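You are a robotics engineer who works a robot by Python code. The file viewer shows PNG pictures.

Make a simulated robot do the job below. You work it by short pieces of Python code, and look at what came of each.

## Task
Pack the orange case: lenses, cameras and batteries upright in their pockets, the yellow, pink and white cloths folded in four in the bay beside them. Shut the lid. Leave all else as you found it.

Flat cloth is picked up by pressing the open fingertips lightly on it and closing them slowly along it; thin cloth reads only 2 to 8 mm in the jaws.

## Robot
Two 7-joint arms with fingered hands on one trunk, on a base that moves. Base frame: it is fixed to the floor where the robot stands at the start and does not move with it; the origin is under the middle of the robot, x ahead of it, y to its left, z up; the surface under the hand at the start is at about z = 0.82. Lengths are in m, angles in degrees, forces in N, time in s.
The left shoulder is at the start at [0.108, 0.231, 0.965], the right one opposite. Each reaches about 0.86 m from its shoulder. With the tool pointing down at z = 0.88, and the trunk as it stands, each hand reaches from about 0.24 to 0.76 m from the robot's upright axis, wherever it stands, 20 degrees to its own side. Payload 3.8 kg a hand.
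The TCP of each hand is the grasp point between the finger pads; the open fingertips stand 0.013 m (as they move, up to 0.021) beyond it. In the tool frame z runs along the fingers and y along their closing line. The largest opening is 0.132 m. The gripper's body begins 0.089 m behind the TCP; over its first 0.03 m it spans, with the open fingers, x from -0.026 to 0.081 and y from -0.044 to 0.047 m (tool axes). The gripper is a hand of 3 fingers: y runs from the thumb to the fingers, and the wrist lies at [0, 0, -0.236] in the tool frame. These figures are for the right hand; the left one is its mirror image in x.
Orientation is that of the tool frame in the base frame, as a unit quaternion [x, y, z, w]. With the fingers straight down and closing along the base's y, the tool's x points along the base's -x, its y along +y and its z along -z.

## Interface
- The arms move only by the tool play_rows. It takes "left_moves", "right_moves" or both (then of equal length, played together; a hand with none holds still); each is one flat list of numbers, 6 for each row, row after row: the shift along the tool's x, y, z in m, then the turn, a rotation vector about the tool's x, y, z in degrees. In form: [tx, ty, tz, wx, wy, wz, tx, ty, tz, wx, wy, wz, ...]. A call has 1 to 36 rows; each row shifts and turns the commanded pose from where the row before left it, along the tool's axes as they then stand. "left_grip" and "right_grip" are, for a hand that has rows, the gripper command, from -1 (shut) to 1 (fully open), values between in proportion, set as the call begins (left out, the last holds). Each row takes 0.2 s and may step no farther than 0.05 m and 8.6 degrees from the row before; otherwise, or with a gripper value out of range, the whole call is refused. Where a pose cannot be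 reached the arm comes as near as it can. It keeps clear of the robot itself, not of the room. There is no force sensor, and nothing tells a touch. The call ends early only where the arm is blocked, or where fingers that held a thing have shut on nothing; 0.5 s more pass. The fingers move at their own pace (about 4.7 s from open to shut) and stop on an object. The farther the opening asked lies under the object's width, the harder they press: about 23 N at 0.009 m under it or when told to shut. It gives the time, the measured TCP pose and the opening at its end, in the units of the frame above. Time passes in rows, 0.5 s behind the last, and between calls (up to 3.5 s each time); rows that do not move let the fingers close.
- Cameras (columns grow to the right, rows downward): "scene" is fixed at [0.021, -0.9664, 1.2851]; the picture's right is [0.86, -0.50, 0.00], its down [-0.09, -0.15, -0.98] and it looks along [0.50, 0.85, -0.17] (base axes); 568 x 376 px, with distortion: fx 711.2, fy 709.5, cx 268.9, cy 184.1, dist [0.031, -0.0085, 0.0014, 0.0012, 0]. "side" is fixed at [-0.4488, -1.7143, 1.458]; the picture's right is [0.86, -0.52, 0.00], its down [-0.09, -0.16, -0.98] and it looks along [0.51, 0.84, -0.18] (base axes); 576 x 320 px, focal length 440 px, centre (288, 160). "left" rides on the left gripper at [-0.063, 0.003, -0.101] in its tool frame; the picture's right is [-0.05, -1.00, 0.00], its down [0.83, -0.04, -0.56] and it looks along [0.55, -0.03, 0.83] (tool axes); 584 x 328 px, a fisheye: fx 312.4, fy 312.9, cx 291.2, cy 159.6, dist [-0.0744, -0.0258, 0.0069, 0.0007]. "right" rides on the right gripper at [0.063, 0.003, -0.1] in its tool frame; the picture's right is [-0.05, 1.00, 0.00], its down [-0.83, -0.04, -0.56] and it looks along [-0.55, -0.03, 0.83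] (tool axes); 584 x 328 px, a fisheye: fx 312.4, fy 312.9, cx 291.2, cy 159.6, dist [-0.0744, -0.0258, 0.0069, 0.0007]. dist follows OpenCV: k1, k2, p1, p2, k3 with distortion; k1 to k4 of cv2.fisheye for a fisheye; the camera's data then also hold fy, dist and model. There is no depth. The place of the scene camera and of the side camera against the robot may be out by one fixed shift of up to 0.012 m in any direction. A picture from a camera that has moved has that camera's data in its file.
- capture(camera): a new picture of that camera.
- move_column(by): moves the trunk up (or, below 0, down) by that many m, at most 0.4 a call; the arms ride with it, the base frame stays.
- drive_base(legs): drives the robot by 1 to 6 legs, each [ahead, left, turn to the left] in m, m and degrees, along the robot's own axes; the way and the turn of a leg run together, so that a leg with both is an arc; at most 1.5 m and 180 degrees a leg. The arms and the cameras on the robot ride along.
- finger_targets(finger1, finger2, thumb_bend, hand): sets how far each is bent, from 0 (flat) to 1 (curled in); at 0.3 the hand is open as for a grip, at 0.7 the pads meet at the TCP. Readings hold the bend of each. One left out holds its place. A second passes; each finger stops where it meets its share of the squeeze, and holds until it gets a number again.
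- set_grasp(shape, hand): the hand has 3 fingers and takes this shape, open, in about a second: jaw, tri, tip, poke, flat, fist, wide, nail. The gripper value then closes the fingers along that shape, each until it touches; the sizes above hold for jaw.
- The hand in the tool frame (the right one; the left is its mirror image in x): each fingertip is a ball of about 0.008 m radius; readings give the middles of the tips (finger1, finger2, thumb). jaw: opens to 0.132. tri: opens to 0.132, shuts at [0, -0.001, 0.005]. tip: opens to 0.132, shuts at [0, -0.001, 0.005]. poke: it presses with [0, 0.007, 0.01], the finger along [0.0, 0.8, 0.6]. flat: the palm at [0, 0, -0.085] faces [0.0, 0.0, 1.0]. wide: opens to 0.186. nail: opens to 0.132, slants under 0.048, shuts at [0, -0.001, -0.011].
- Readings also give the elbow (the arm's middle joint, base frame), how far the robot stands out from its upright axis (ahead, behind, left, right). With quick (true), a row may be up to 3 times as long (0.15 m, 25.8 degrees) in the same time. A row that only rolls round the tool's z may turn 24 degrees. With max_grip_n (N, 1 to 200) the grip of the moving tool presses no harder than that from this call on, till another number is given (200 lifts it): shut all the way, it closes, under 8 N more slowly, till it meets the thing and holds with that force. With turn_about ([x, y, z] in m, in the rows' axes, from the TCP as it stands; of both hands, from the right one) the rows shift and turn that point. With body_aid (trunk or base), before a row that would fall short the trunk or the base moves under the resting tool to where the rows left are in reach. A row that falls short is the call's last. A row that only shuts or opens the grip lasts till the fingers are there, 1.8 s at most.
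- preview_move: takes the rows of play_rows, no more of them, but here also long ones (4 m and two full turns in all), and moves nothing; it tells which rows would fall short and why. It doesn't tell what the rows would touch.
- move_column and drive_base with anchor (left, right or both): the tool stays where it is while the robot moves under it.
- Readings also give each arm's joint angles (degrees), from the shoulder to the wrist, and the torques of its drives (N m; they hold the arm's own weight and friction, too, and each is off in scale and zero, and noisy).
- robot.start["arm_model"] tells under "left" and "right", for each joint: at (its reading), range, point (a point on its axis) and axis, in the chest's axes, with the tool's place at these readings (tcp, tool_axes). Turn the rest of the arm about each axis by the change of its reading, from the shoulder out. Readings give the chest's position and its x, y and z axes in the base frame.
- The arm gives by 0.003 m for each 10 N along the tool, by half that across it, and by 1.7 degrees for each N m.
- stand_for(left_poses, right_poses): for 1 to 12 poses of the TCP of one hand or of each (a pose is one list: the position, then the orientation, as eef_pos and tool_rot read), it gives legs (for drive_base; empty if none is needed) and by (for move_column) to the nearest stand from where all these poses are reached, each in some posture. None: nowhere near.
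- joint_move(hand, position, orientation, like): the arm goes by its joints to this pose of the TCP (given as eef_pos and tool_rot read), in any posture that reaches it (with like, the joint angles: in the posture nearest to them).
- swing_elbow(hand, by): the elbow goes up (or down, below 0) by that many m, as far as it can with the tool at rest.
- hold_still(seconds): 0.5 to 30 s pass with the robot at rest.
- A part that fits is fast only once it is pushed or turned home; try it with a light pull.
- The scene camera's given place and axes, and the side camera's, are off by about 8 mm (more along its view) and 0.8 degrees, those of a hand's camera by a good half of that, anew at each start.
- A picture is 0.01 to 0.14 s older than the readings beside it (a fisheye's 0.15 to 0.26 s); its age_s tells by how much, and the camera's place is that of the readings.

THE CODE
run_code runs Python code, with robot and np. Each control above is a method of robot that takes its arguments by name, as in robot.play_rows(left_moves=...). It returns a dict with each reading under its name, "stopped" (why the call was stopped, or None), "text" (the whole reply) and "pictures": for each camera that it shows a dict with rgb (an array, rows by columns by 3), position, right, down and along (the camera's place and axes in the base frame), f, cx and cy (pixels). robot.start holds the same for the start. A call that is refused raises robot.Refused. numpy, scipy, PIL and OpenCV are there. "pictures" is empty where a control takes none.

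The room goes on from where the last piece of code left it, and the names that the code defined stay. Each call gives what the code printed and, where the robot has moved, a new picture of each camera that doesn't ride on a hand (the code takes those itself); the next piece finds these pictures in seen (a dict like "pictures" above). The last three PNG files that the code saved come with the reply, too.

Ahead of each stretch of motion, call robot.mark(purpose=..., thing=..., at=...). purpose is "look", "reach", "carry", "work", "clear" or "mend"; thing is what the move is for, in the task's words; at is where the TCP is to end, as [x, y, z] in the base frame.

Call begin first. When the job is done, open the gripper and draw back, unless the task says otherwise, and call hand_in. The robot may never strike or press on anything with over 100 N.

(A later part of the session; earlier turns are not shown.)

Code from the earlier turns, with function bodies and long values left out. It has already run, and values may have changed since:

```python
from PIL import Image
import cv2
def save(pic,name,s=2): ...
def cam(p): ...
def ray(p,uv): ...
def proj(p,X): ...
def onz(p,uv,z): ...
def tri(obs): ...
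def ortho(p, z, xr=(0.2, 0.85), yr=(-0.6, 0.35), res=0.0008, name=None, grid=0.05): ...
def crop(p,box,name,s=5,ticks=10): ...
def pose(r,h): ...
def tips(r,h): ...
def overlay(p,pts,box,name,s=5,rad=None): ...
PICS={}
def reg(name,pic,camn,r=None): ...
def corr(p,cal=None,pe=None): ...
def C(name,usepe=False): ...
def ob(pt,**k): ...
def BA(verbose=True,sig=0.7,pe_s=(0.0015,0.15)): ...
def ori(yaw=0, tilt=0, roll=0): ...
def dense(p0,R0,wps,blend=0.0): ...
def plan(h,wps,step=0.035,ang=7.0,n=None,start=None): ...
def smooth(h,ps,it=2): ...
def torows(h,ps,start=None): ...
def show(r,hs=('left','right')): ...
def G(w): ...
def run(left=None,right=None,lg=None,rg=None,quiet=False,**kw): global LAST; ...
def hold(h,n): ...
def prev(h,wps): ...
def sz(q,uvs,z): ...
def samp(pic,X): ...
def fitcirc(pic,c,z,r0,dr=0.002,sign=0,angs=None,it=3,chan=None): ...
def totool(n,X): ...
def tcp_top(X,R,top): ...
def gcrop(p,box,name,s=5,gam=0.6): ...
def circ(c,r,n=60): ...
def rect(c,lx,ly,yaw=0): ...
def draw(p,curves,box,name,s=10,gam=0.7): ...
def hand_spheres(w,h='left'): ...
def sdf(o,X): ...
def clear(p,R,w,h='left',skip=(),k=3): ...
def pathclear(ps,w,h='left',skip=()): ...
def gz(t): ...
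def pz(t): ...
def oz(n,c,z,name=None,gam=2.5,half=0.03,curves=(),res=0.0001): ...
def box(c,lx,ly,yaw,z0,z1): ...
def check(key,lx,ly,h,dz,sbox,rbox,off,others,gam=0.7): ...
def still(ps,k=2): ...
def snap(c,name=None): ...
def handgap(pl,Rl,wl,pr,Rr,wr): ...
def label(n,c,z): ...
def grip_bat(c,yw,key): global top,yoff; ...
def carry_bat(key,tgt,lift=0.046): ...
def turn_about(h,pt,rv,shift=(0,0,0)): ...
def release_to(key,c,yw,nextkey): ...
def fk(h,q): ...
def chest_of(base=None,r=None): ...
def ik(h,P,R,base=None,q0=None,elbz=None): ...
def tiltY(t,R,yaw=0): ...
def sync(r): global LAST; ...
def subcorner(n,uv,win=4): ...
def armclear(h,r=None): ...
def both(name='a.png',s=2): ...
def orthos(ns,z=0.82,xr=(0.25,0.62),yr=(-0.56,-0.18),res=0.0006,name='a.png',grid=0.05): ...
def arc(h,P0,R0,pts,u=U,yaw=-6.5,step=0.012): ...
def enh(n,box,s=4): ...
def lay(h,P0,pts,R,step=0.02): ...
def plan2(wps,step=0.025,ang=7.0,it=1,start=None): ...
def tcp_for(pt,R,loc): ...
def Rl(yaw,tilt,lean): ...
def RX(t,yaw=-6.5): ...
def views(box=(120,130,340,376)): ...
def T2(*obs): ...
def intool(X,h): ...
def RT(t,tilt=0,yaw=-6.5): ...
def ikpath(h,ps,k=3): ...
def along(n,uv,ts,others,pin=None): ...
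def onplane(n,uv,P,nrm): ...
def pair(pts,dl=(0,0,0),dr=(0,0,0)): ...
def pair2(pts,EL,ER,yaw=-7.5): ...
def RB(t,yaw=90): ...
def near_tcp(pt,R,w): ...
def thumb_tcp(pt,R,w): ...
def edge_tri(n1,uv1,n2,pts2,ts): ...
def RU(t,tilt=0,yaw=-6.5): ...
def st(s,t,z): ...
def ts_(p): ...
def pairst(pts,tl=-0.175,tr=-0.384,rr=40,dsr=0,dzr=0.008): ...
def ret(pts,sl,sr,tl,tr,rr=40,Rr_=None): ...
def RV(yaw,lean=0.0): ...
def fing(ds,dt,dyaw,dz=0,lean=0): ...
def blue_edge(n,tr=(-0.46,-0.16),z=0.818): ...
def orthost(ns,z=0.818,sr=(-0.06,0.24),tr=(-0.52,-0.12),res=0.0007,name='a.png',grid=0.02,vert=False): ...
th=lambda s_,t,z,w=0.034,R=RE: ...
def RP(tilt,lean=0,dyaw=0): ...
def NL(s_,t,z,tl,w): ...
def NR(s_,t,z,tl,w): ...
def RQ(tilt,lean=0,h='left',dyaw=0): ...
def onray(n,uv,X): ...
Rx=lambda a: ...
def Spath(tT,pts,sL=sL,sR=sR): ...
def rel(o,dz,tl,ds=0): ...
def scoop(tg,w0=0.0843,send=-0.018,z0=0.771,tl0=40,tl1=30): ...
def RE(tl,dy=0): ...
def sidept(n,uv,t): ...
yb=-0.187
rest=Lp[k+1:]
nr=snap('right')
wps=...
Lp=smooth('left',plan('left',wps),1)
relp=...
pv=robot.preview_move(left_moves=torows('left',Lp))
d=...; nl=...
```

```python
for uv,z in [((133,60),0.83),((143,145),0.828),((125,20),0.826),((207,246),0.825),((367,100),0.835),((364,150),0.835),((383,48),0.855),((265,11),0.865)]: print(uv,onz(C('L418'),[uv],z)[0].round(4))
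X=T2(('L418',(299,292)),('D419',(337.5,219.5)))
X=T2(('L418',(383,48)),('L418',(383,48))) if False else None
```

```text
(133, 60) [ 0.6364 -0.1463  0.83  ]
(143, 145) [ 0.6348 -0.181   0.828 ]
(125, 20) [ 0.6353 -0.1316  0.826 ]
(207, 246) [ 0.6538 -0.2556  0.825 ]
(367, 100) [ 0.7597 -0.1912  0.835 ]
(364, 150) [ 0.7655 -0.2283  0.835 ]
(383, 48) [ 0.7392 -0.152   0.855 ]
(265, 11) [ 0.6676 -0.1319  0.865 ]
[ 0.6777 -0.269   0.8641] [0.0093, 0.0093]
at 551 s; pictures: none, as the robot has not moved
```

```python
wps=[((0.672,yb,0.856),RB(37,89),0.008),((0.654,yb,0.866),RB(35,89),0.011),((0.634,yb,0.889),RB(33,89),0.017),((0.615,yb-0.02,0.95),RB(33,96),0.03)]
Lp=hold('left',4)+plan('left',wps)
print(pathclear(Lp,0.024,'left'))
robot.mark(purpose='clear',thing='yellow cloth',at=list(map(float,Lp[-1][0])))
r=run(left=still(Lp,2),lg=G(0.024))
nl=snap('left'); d=snap('side'); Image.fromarray(crop(PICS[d],(275,165,370,250),None,10)).save('b.png')
Image.fromarray(crop(PICS[nl],(0,0,584,328),None,2)).save('a.png')
```

```text
[('wallF', 6.8), ('table', 10.7), ('shelf', 25.3), ('items', 41.8)]
left pos [ 0.6143 -0.2068  0.9508] err mm [-0.7  0.2  0.8] deg 0.2 w 0.0257 bend [0.63, 0.63, 0.62] elb [0.306, 0.029, 1.208] q [130.1, 51.1, -103.4, 79.8, 82.4, -60.4, -104.4]
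t 554.7 stopped None chest [-0.0723, -0.252, 1.0916] base [-0.1091, -0.2448, -8.0]
pic L420
pic D421
at 555 s; pictures: scene, side, b.png, a.png
```

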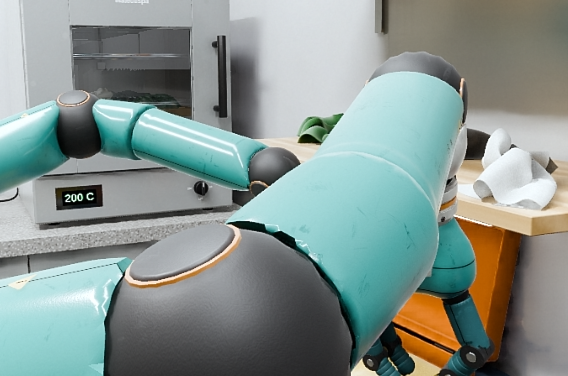

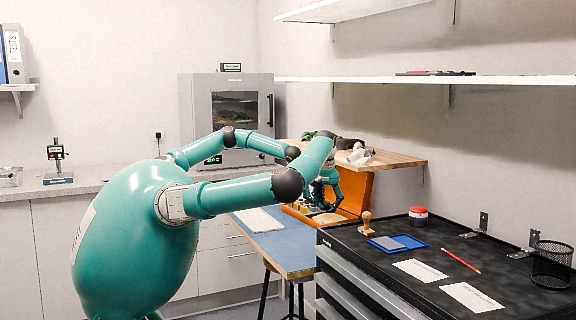

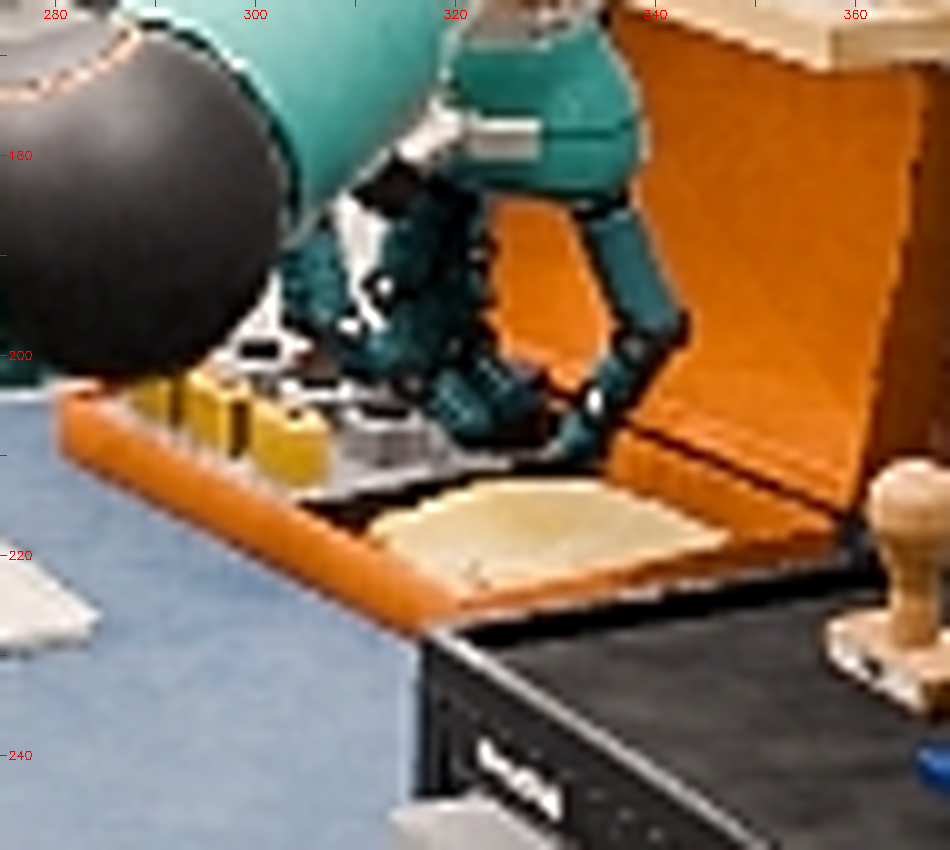

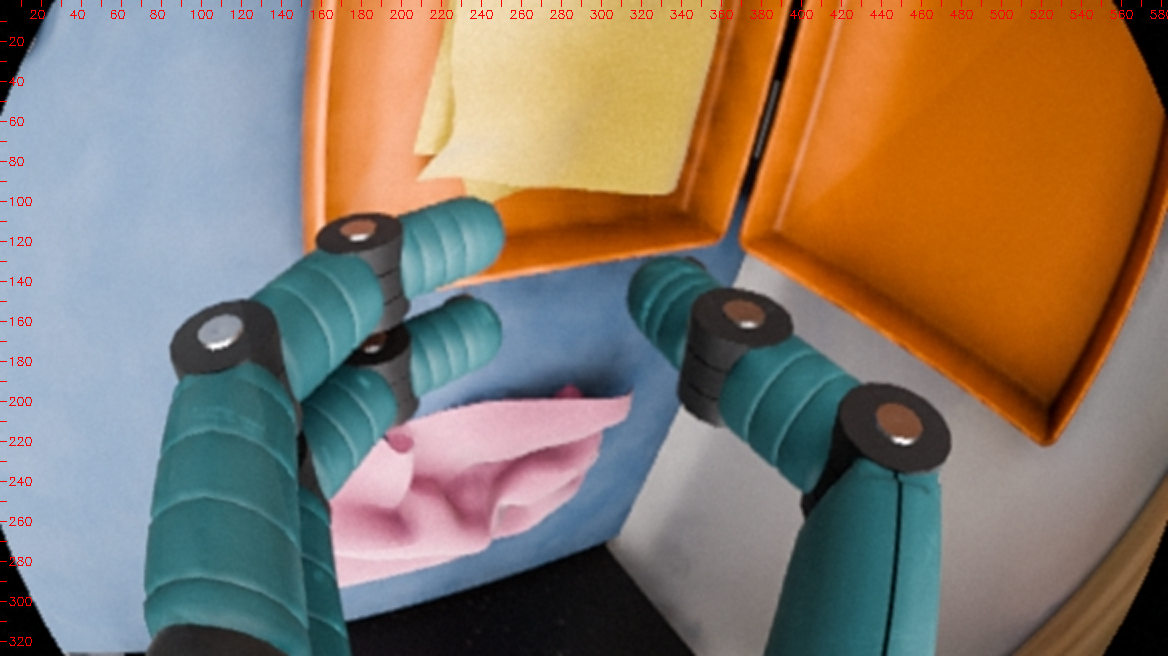

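```python
Image.fromarray(enh('L420',(190,0,370,115),7)).save('a.png')
for uv,z in [((208,88),0.834),((207,76),0.829),((233,101),0.825),((336,96),0.835),((226,2),0.835),((358,2),0.838)]: print(uv,onz(C('L420'),[uv],z)[0].round(4))
s=snap('scene')
```

```text
(208, 88) [ 0.6261 -0.2292  0.834 ]
(207, 76) [ 0.6266 -0.2216  0.829 ]
(233, 101) [ 0.6516 -0.2474  0.825 ]
(336, 96) [ 0.7536 -0.2491  0.835 ]
(226, 2) [ 0.6336 -0.1648  0.835 ]
(358, 2) [ 0.7521 -0.1538  0.838 ]
pic S422
at 555 s; pictures: a.png
```

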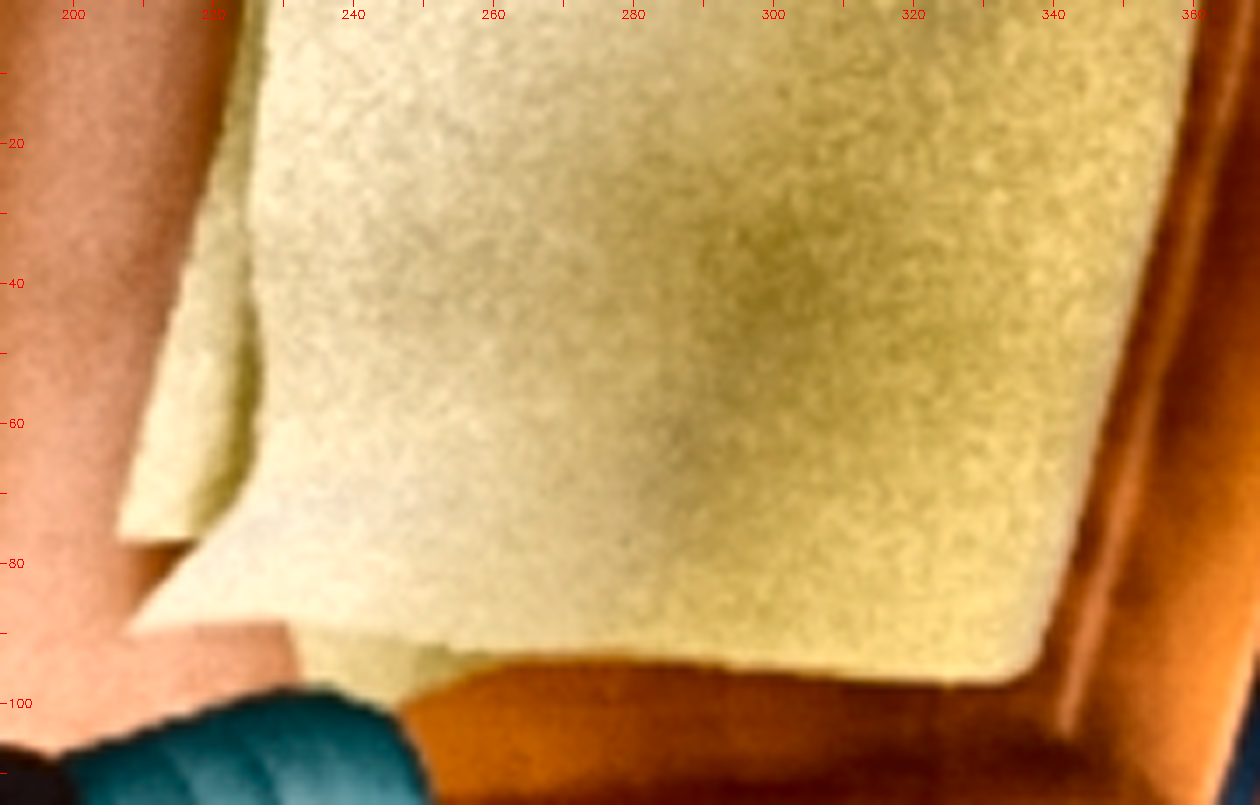

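```python
orthos(['R397','R400','L406'],0.822,(0.52,0.84),(-0.56,-0.30),0.0005,'a.png',0.02)
ims=[]
for n,box in [('R397',(190,225,330,328)),('R400',(225,110,365,250)),('L406',(440,40,584,180)),('L399',(255,215,395,310)),('R242',None),('R373',None)]:
    if box is None:
        q=np.ravel(proj(C(n),(0.65,-0.42,0.83))); x,y=int(q[0]),int(q[1]); box=(max(0,x-70),max(0,y-70),min(584,x+70),min(328,y+70))
    im=crop(PICS[n],box,None,4); pad=np.zeros((580,580,3),np.uint8); pad[:im.shape[0],:im.shape[1]]=im[:580,:580]; ims.append(pad)
Image.fromarray(np.vstack([np.hstack(ims[:3]),np.hstack(ims[3:])])).save('b.png')
```

```text
at 555 s; pictures: a.png, b.png
```

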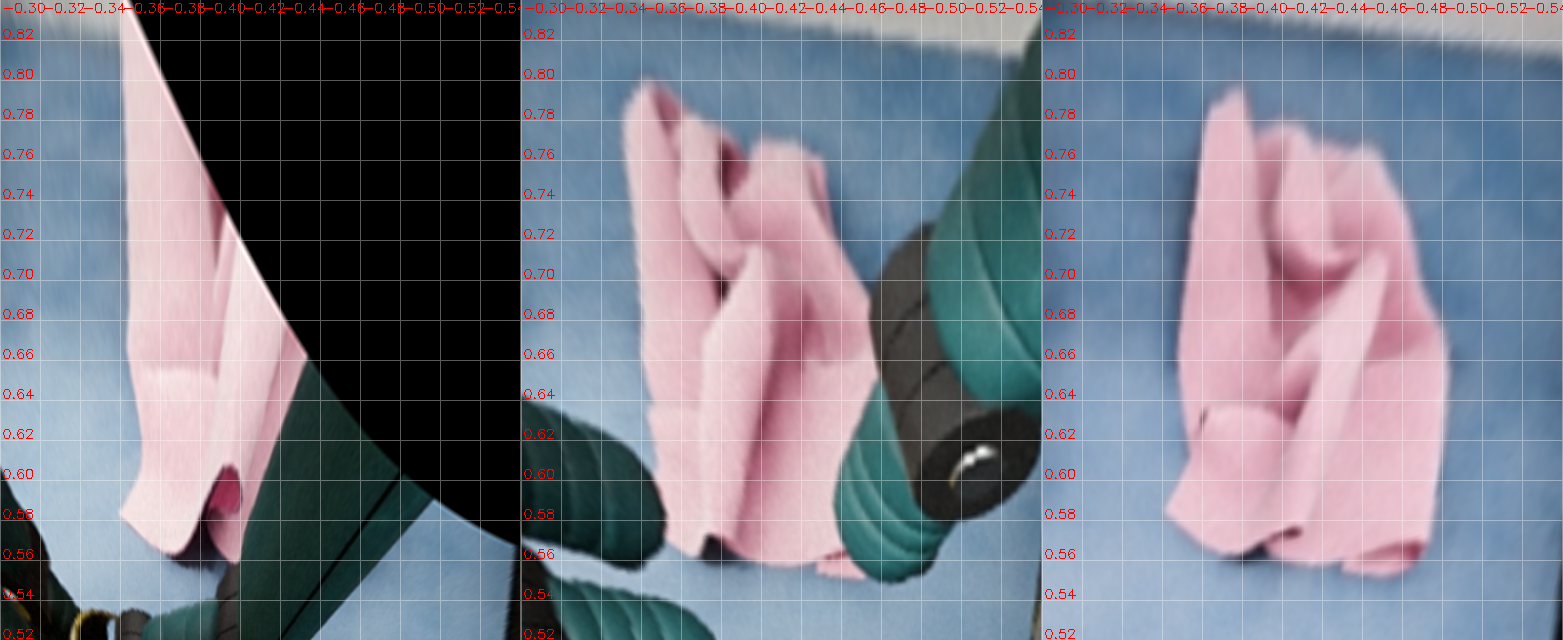

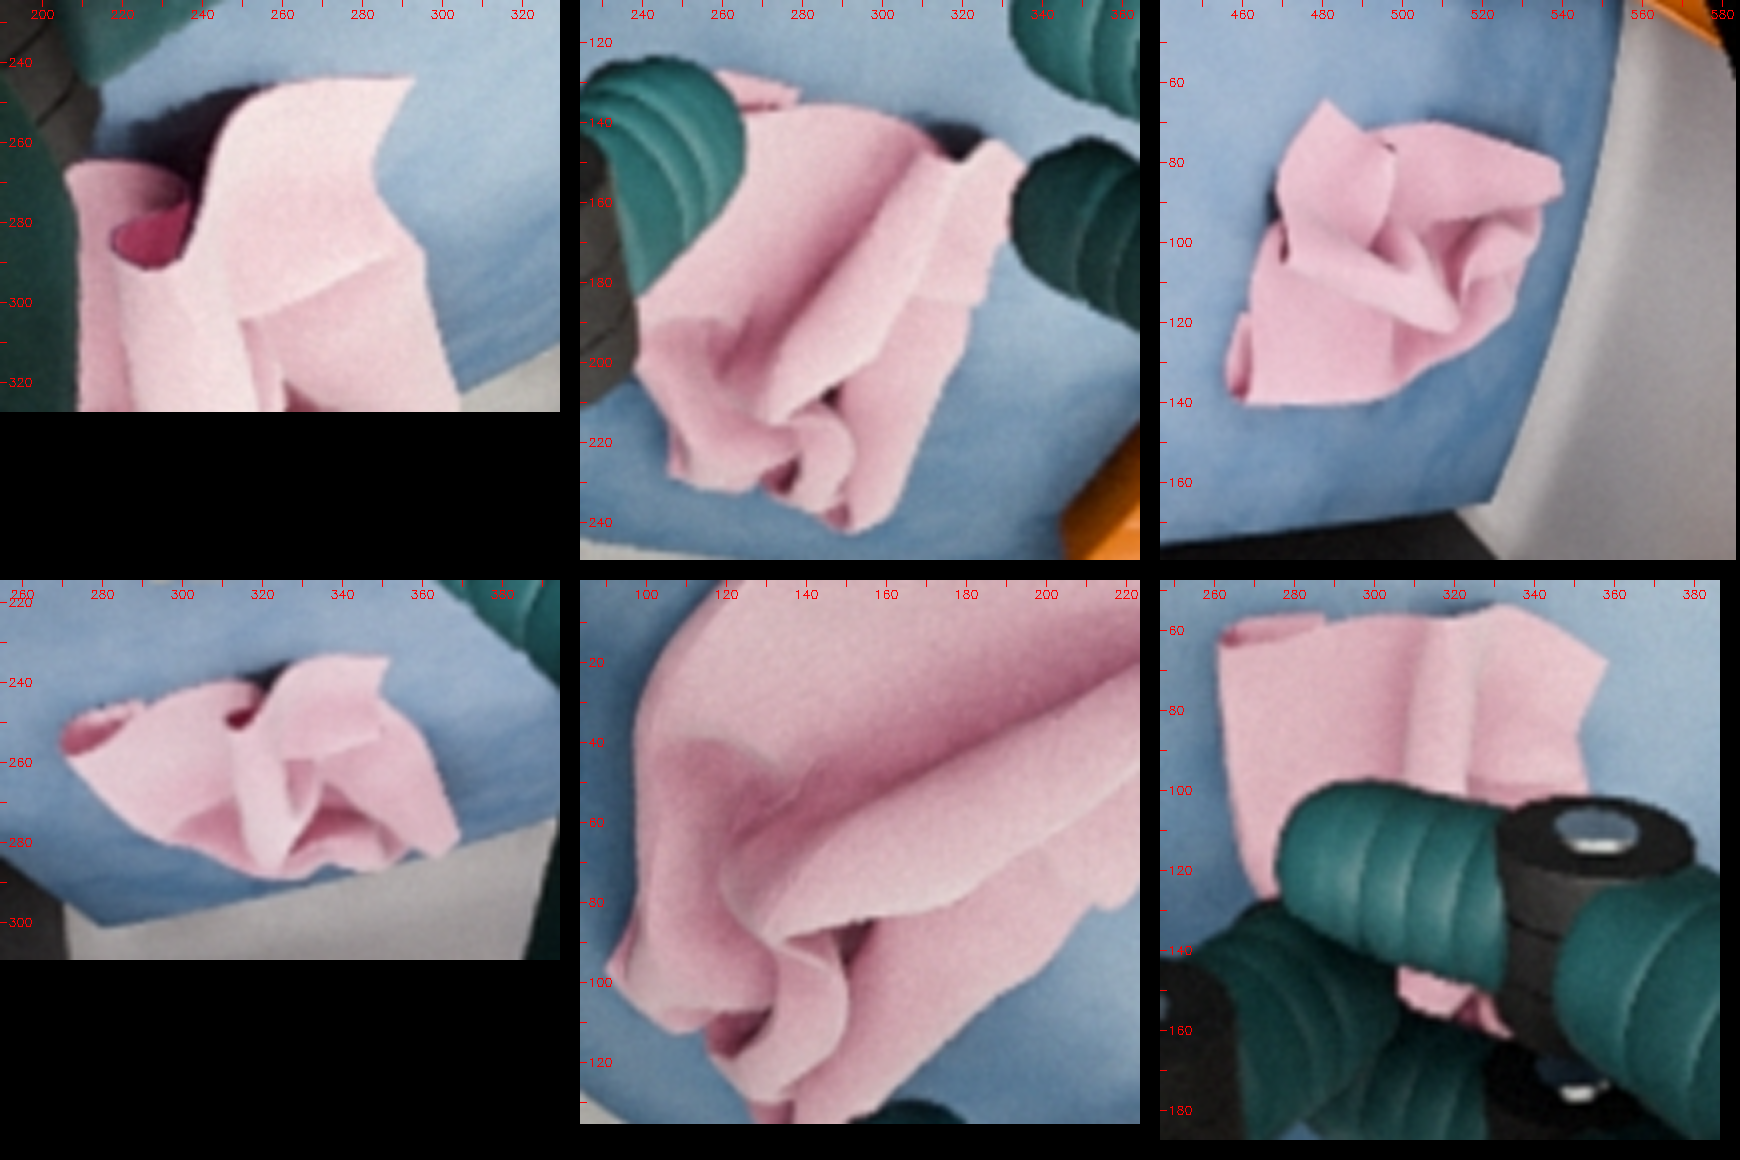

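```python
def pc(n,s=10,r=38,X=(0.585,-0.385,0.83)):
    q=np.ravel(proj(C(n),X)); x,y=int(q[0]),int(q[1]); box=(max(0,x-r),max(0,y-r),min(584,x+r),min(328,y+r))
    im=enh(n,box,s); pad=np.zeros((2*r*s,2*r*s,3),np.uint8); pad[:im.shape[0],:im.shape[1]]=im; return pad
for n in PICS:
    if n[0] in 'LR':
        p=C(n); X=np.array((0.585,-0.385,0.83)); q=np.ravel(proj(p,X)); dd=np.linalg.norm(X-np.array(p['position']))
        if 20<q[0]<564 and 15<q[1]<315 and dd<0.30 and (X-np.array(p['position']))@np.array(p['along'])>0: print(n,q.round(0),round(dd,3),np.round(p['position'],2))
Image.fromarray(np.hstack([pc('R397',8,48),pc('L420',8,48)])).save('a.png')
```

```text
L103 [394. 266.] 0.197 [ 0.54 -0.23  0.94]
R104 [191. 274.] 0.197 [ 0.49 -0.53  0.93]
L105 [397. 269.] 0.195 [ 0.53 -0.23  0.94]
R106 [180. 277.] 0.2 [ 0.49 -0.53  0.93]
R107 [191. 273.] 0.189 [ 0.5  -0.52  0.93]
L108 [398. 269.] 0.195 [ 0.53 -0.23  0.93]
R109 [189. 273.] 0.188 [ 0.5  -0.52  0.93]
L110 [406. 166.] 0.281 [ 0.43 -0.22  1.  ]
R111 [181. 168.] 0.276 [ 0.4  -0.51  0.99]
L117 [493. 211.] 0.276 [ 0.43 -0.22  0.99]
R118 [ 83. 209.] 0.275 [ 0.39 -0.51  0.98]
L119 [504. 257.] 0.247 [ 0.44 -0.22  0.94]
R120 [ 64. 248.] 0.247 [ 0.39 -0.5   0.93]
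L121 [524. 252.] 0.266 [ 0.41 -0.21  0.94]
R122 [ 46. 245.] 0.266 [ 0.37 -0.5   0.93]
L123 [486. 224.] 0.273 [ 0.44 -0.21  0.98]
R124 [ 89. 224.] 0.272 [ 0.4  -0.52  0.98]
L125 [486. 224.] 0.273 [ 0.44 -0.21  0.98]
R126 [ 89. 224.] 0.272 [ 0.4  -0.52  0.98]
L127 [486. 224.] 0.273 [ 0.44 -0.21  0.98]
R128 [ 89. 224.] 0.272 [ 0.4  -0.52  0.98]
L131 [503. 265.] 0.25 [ 0.44 -0.21  0.94]
R132 [ 72. 262.] 0.25 [ 0.4  -0.52  0.93]
L133 [484. 270.] 0.235 [ 0.46 -0.22  0.94]
R134 [ 90. 266.] 0.234 [ 0.42 -0.52  0.93]
L138 [430. 276.] 0.223 [ 0.5  -0.21  0.94]
R139 [138. 256.] 0.204 [ 0.47 -0.51  0.94]
L140 [403. 227.] 0.248 [ 0.51 -0.21  0.99]
R141 [168. 204.] 0.23 [ 0.48 -0.51  0.99]
R143 [168. 204.] 0.231 [ 0.48 -0.51  0.99]
R145 [167. 204.] 0.231 [ 0.48 -0.51  0.99]
L146 [555. 176.] 0.211 [ 0.55 -0.21  0.94]
R147 [168. 203.] 0.231 [ 0.48 -0.51  0.99]
R149 [168. 204.] 0.231 [ 0.48 -0.51  0.99]
R151 [168. 204.] 0.231 [ 0.48 -0.51  0.99]
R153 [168. 204.] 0.23 [ 0.48 -0.51  0.99]
R155 [168. 204.] 0.231 [ 0.48 -0.51  0.99]
R159 [168. 204.] 0.231 [ 0.48 -0.51  0.99]
R161 [168. 204.] 0.231 [ 0.48 -0.51  0.99]
R163 [168. 204.] 0.231 [ 0.48 -0.51  0.99]
R165 [168. 204.] 0.231 [ 0.48 -0.51  0.99]
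L223 [324. 176.] 0.295 [ 0.49 -0.19  1.03]
R224 [255. 146.] 0.272 [ 0.46 -0.52  1.03]
L229 [363. 306.] 0.285 [ 0.34 -0.43  0.96]
R242 [233.  50.] 0.253 [ 0.46 -0.49  1.02]
R245 [233.  50.] 0.253 [ 0.46 -0.49  1.02]
R247 [233.  50.] 0.253 [ 0.46 -0.49  1.02]
R249 [233.  50.] 0.253 [ 0.46 -0.49  1.02]
R252 [233.  50.] 0.253 [ 0.46 -0.49  1.02]
R254 [233.  50.] 0.253 [ 0.46 -0.49  1.02]
R256 [233.  50.] 0.253 [ 0.46 -0.49  1.02]
R258 [233.  50.] 0.253 [ 0.46 -0.49  1.02]
R260 [233.  50.] 0.253 [ 0.46 -0.49  1.02]
R306 [375.  91.] 0.27 [ 0.43 -0.45  1.04]
L314 [555. 207.] 0.252 [ 0.39 -0.26  0.94]
L317 [537. 220.] 0.241 [ 0.39 -0.28  0.93]
R393 [141. 212.] 0.289 [ 0.39 -0.29  1.02]
R397 [266. 271.] 0.214 [ 0.39 -0.4   0.92]
L412 [403. 100.] 0.279 [ 0.42 -0.27  1.03]
at 555 s; pictures: a.png
```

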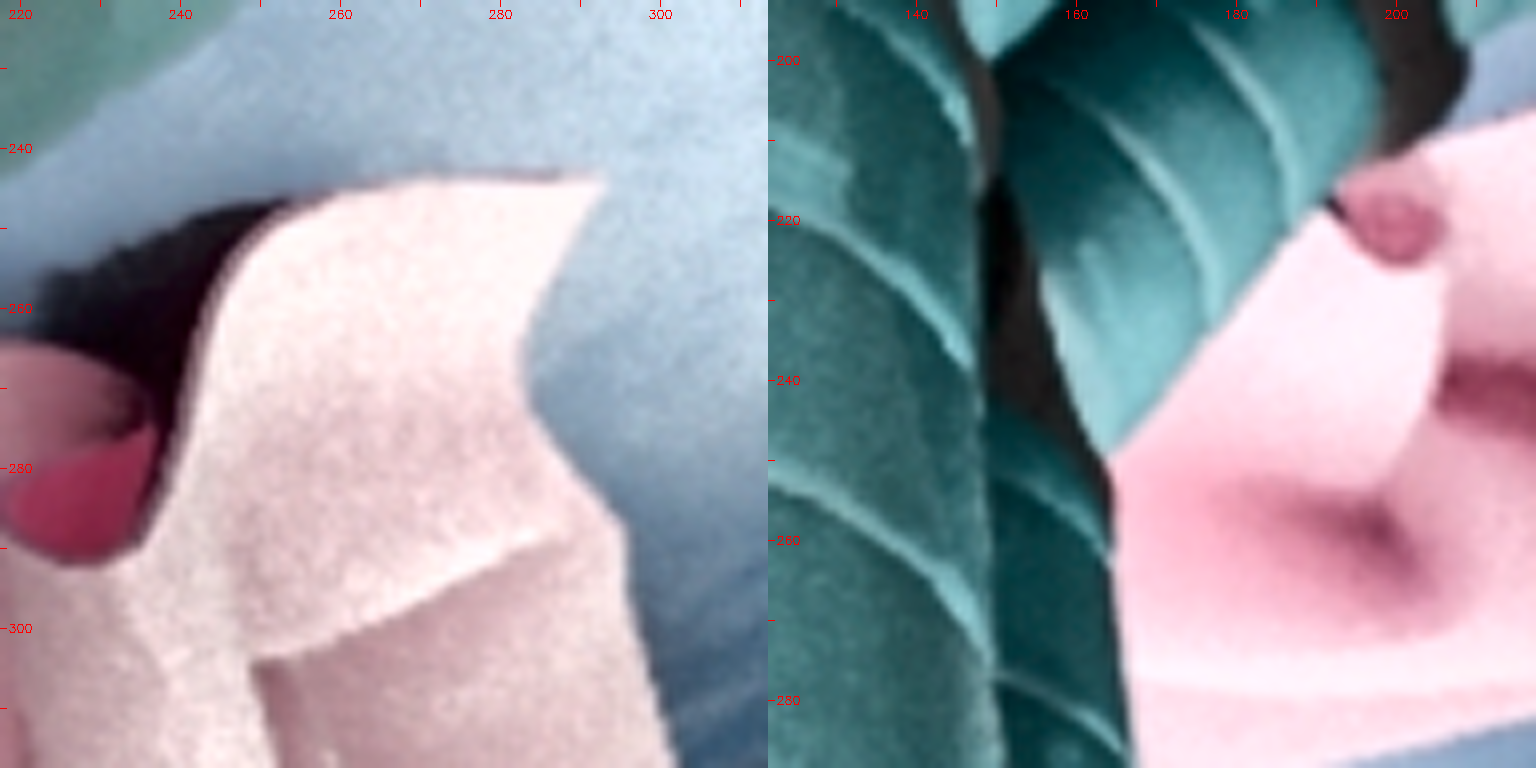

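```python
Image.fromarray(np.hstack([pc('L105',7,56),pc('R109',7,56)])).save('a.png')
Image.fromarray(np.hstack([pc('R141',7,56),pc('L229',7,56)])).save('b.png')
```

```text
at 555 s; pictures: a.png, b.png
```

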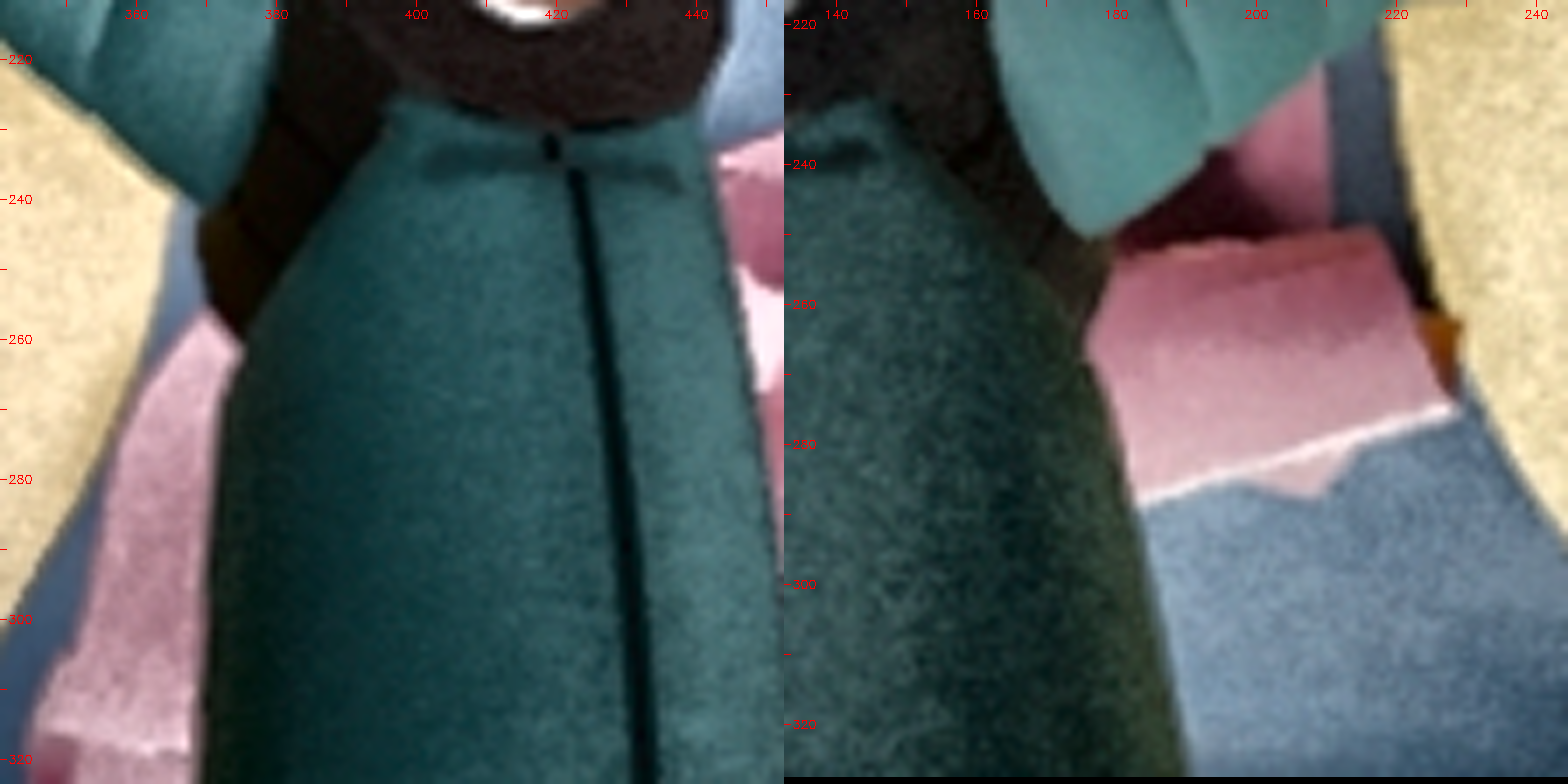

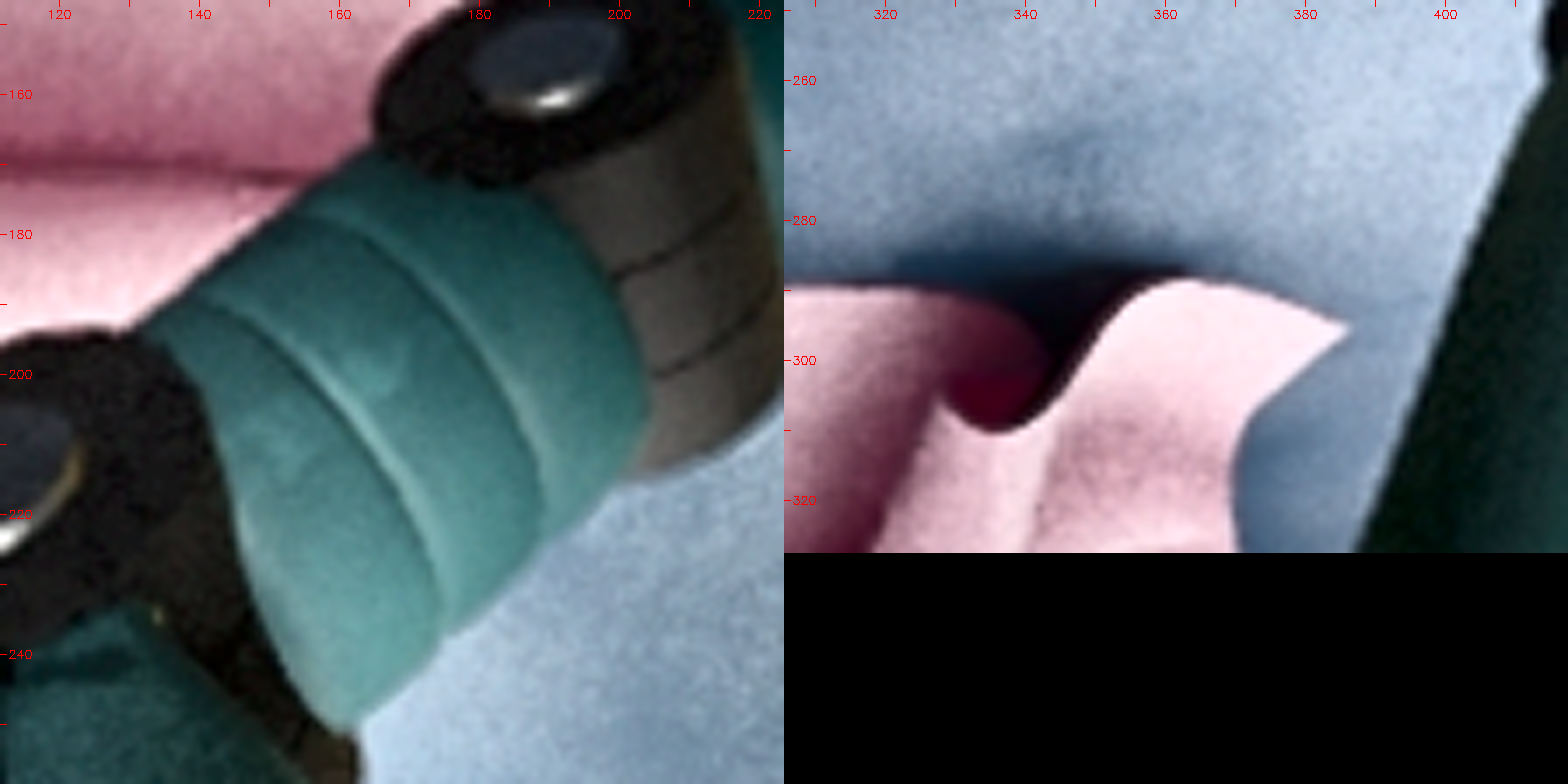

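```python
Image.fromarray(np.hstack([pc('R373',9,44),pc('R306',9,44)])).save('a.png')
T2(('R397',(293,243.5)),('R373',(358.5,67.5)))
T2(('L229',(386.5,295)),('L406',(480.5,64)))
print(onz(C('R397'),[(293,243.5)],0.82),onz(C('R373'),[(358.5,67.5)],0.82))
```

```text
[ 0.5814 -0.358   0.8224] [0.0013, 0.0013]
[ 0.585  -0.3611  0.8213] [0.0004, 0.0004]
[[ 0.5861 -0.3583  0.82  ]] [[ 0.5825 -0.3563  0.82  ]]
at 555 s; pictures: a.png
```

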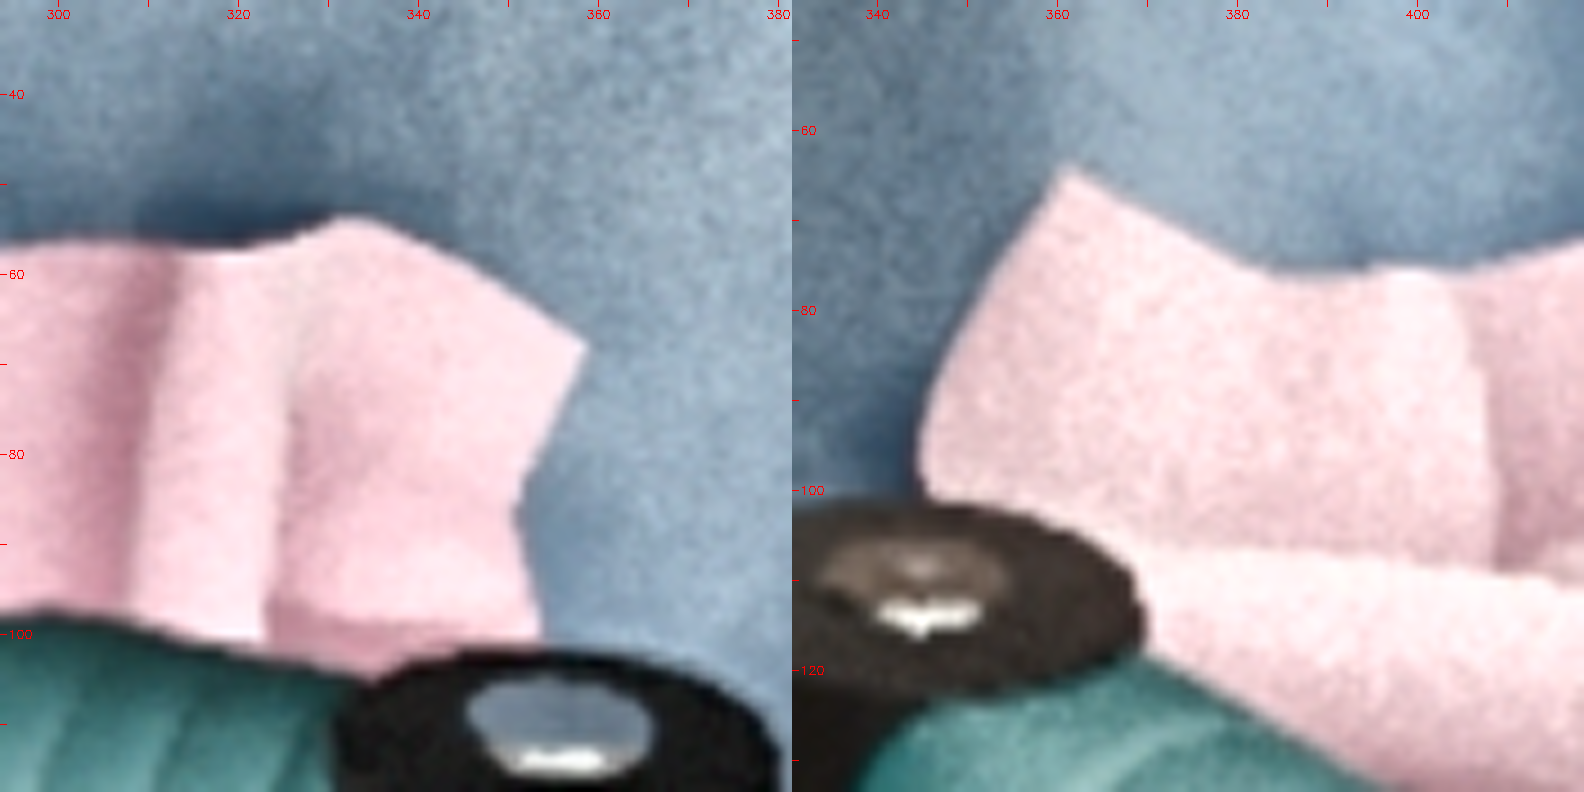

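```python
E373=[(358.5,67.5),(350,62),(341,56.5),(333,53.5),(327,55.5),(320,57.5),(312,57),(305,56.3)]
for uv in [(282,243.7),(270,244),(260,246),(250,251),(244,261),(241,274),(236,288),(228,292),(219,288)]:
    edge_tri('R397',uv,'R373',E373,np.arange(0.15,0.26,0.0005))
S373=[(358.5,67.5),(354,78),(350.5,86),(352,93),(353.5,100)]
for uv in [(287,255),(283,267),(287,278),(295,287)]:
    edge_tri('R397',uv,'R373',S373,np.arange(0.15,0.28,0.0005))
for uv in [(286,289),(268,297),(250,304)]:
    edge_tri('R397',uv,'R373',[(353,100),(340,98.5),(324,96)],np.arange(0.15,0.28,0.0005))
```

```text
(282, 243.7) [ 0.571  -0.3678  0.8241] px 0.0 [350.  62.]
(270, 244) [ 0.5641 -0.3757  0.824 ] px 0.1 [344.  58.]
(260, 246) [ 0.5591 -0.3824  0.8249] px 0.0 [338.  55.]
(250, 251) [ 0.5548 -0.3897  0.8274] px 0.1 [332.  54.]
(244, 261) [ 0.5539 -0.3959  0.8323] px 0.0 [328.  55.]
(241, 274) [ 0.551  -0.4012  0.8406] px 0.1 [324.  56.]
(236, 288) [ 0.548  -0.4074  0.8486] px 0.1 [319.  58.]
(228, 292) [ 0.5465 -0.4123  0.8495] px 0.1 [315.  57.]
(219, 288) [ 0.5481 -0.416   0.8442] px 0.1 [312.  57.]
(287, 255) [ 0.6001 -0.364   0.819 ] px 0.0 [354.  79.]
(283, 267) [ 0.6088 -0.3703  0.8224] px 0.7 [350.  86.]
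(287, 278) [ 0.6011 -0.3734  0.8354] px 1.7 [349.  86.]
(295, 287) [ 0.5938 -0.3731  0.8473] px 0.3 [350.  86.]
(286, 289) [ 0.6213 -0.3762  0.8352] px 0.1 [348.  99.]
(268, 297) [ 0.6164 -0.3918  0.8361] px 0.1 [336.  98.]
(250, 304) [ 0.6109 -0.4066  0.8369] px 0.0 [325.  96.]
at 555 s; pictures: none, as the robot has not moved
```

```python
import linecache,re
ks=sorted([k for k in linecache.cache if re.match(r'code\d+$',k)],key=lambda k:int(k[4:]))
print(len(ks),ks[:3],ks[-3:])
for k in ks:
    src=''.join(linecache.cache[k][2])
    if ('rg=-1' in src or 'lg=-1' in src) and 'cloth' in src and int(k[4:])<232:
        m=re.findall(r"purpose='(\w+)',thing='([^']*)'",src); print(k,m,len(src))
```

```text
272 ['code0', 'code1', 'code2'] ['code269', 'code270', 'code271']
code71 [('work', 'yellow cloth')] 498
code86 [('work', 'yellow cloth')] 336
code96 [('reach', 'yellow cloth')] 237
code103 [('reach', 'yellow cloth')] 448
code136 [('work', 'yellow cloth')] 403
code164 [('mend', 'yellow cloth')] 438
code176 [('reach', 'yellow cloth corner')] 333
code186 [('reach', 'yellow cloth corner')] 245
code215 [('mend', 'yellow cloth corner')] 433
at 555 s; pictures: none, as the robot has not moved
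```

```python
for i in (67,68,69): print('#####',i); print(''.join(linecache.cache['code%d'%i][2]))
names=[n for n in PICS if n[0]=='R' and 98<=int(n[1:])<=128]; print(names)
ims=[]
for n in names[:12]:
    im=np.ascontiguousarray(cv2.resize(PICS[n]['rgb'].astype(np.uint8)[0:260,140:440],None,fx=1.6,fy=1.6,interpolation=cv2.INTER_CUBIC)); cv2.putText(im,n+' %.3f'%PICS[n]['r']['right_eef_pos'][2],(5,20),0,0.7,(255,0,0),2); ims.append(im)
while len(ims)%4: ims.append(ims[0]*0)
Image.fromarray(np.vstack([np.hstack(ims[i:i+4]) for i in range(0,len(ims),4)])).save('a.png')
```

```text
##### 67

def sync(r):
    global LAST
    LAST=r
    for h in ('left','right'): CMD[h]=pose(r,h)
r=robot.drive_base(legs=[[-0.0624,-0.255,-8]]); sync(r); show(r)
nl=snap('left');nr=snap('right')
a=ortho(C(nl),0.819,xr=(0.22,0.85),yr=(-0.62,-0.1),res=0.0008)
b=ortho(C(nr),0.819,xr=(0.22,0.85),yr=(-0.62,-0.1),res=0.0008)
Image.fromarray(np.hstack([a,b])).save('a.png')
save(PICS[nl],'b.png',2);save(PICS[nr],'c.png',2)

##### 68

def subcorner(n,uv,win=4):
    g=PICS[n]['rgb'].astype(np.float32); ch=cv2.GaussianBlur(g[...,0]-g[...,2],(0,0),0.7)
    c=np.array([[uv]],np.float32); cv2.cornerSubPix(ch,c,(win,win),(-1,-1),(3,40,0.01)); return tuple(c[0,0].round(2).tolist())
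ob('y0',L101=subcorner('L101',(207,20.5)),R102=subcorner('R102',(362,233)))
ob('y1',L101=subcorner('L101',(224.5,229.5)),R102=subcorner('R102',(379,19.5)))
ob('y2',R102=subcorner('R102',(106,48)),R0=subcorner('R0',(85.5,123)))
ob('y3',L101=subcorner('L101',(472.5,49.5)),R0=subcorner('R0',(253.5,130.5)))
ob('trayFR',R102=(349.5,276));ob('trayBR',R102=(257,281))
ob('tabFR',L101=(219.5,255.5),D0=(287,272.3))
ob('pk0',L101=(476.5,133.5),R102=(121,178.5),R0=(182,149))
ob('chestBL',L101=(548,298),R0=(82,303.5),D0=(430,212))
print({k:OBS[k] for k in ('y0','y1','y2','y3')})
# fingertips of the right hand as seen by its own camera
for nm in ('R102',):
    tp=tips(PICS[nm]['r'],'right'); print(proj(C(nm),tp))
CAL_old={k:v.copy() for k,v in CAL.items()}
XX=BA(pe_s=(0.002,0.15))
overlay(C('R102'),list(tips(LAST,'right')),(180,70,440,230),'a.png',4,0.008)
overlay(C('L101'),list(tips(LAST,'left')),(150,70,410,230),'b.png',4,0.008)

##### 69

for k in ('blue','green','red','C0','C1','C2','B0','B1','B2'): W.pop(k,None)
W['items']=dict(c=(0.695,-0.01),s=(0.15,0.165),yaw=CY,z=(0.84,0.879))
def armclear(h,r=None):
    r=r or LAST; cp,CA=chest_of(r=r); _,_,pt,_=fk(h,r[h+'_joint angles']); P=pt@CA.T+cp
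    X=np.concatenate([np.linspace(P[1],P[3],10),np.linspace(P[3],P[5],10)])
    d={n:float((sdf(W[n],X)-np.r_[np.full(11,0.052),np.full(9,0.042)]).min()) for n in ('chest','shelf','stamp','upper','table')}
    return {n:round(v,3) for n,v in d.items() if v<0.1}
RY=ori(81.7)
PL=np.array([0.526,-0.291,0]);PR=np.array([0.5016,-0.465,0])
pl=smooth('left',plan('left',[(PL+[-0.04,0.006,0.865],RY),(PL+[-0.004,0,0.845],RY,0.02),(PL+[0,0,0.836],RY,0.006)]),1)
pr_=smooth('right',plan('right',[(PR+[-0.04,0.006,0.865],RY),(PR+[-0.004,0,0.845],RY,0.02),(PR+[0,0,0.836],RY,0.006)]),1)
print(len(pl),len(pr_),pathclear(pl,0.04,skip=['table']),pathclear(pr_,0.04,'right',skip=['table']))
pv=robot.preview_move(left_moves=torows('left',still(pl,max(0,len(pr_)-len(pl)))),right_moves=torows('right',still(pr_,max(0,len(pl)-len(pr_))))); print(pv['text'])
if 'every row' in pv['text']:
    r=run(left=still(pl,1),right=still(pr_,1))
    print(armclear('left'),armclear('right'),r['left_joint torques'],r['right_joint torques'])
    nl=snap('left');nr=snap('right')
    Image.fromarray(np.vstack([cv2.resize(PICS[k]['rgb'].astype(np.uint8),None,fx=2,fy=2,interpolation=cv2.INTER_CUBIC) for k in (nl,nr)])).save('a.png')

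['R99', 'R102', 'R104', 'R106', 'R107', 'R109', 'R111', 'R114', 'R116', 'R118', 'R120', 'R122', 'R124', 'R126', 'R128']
at 555 s; pictures: a.png
```

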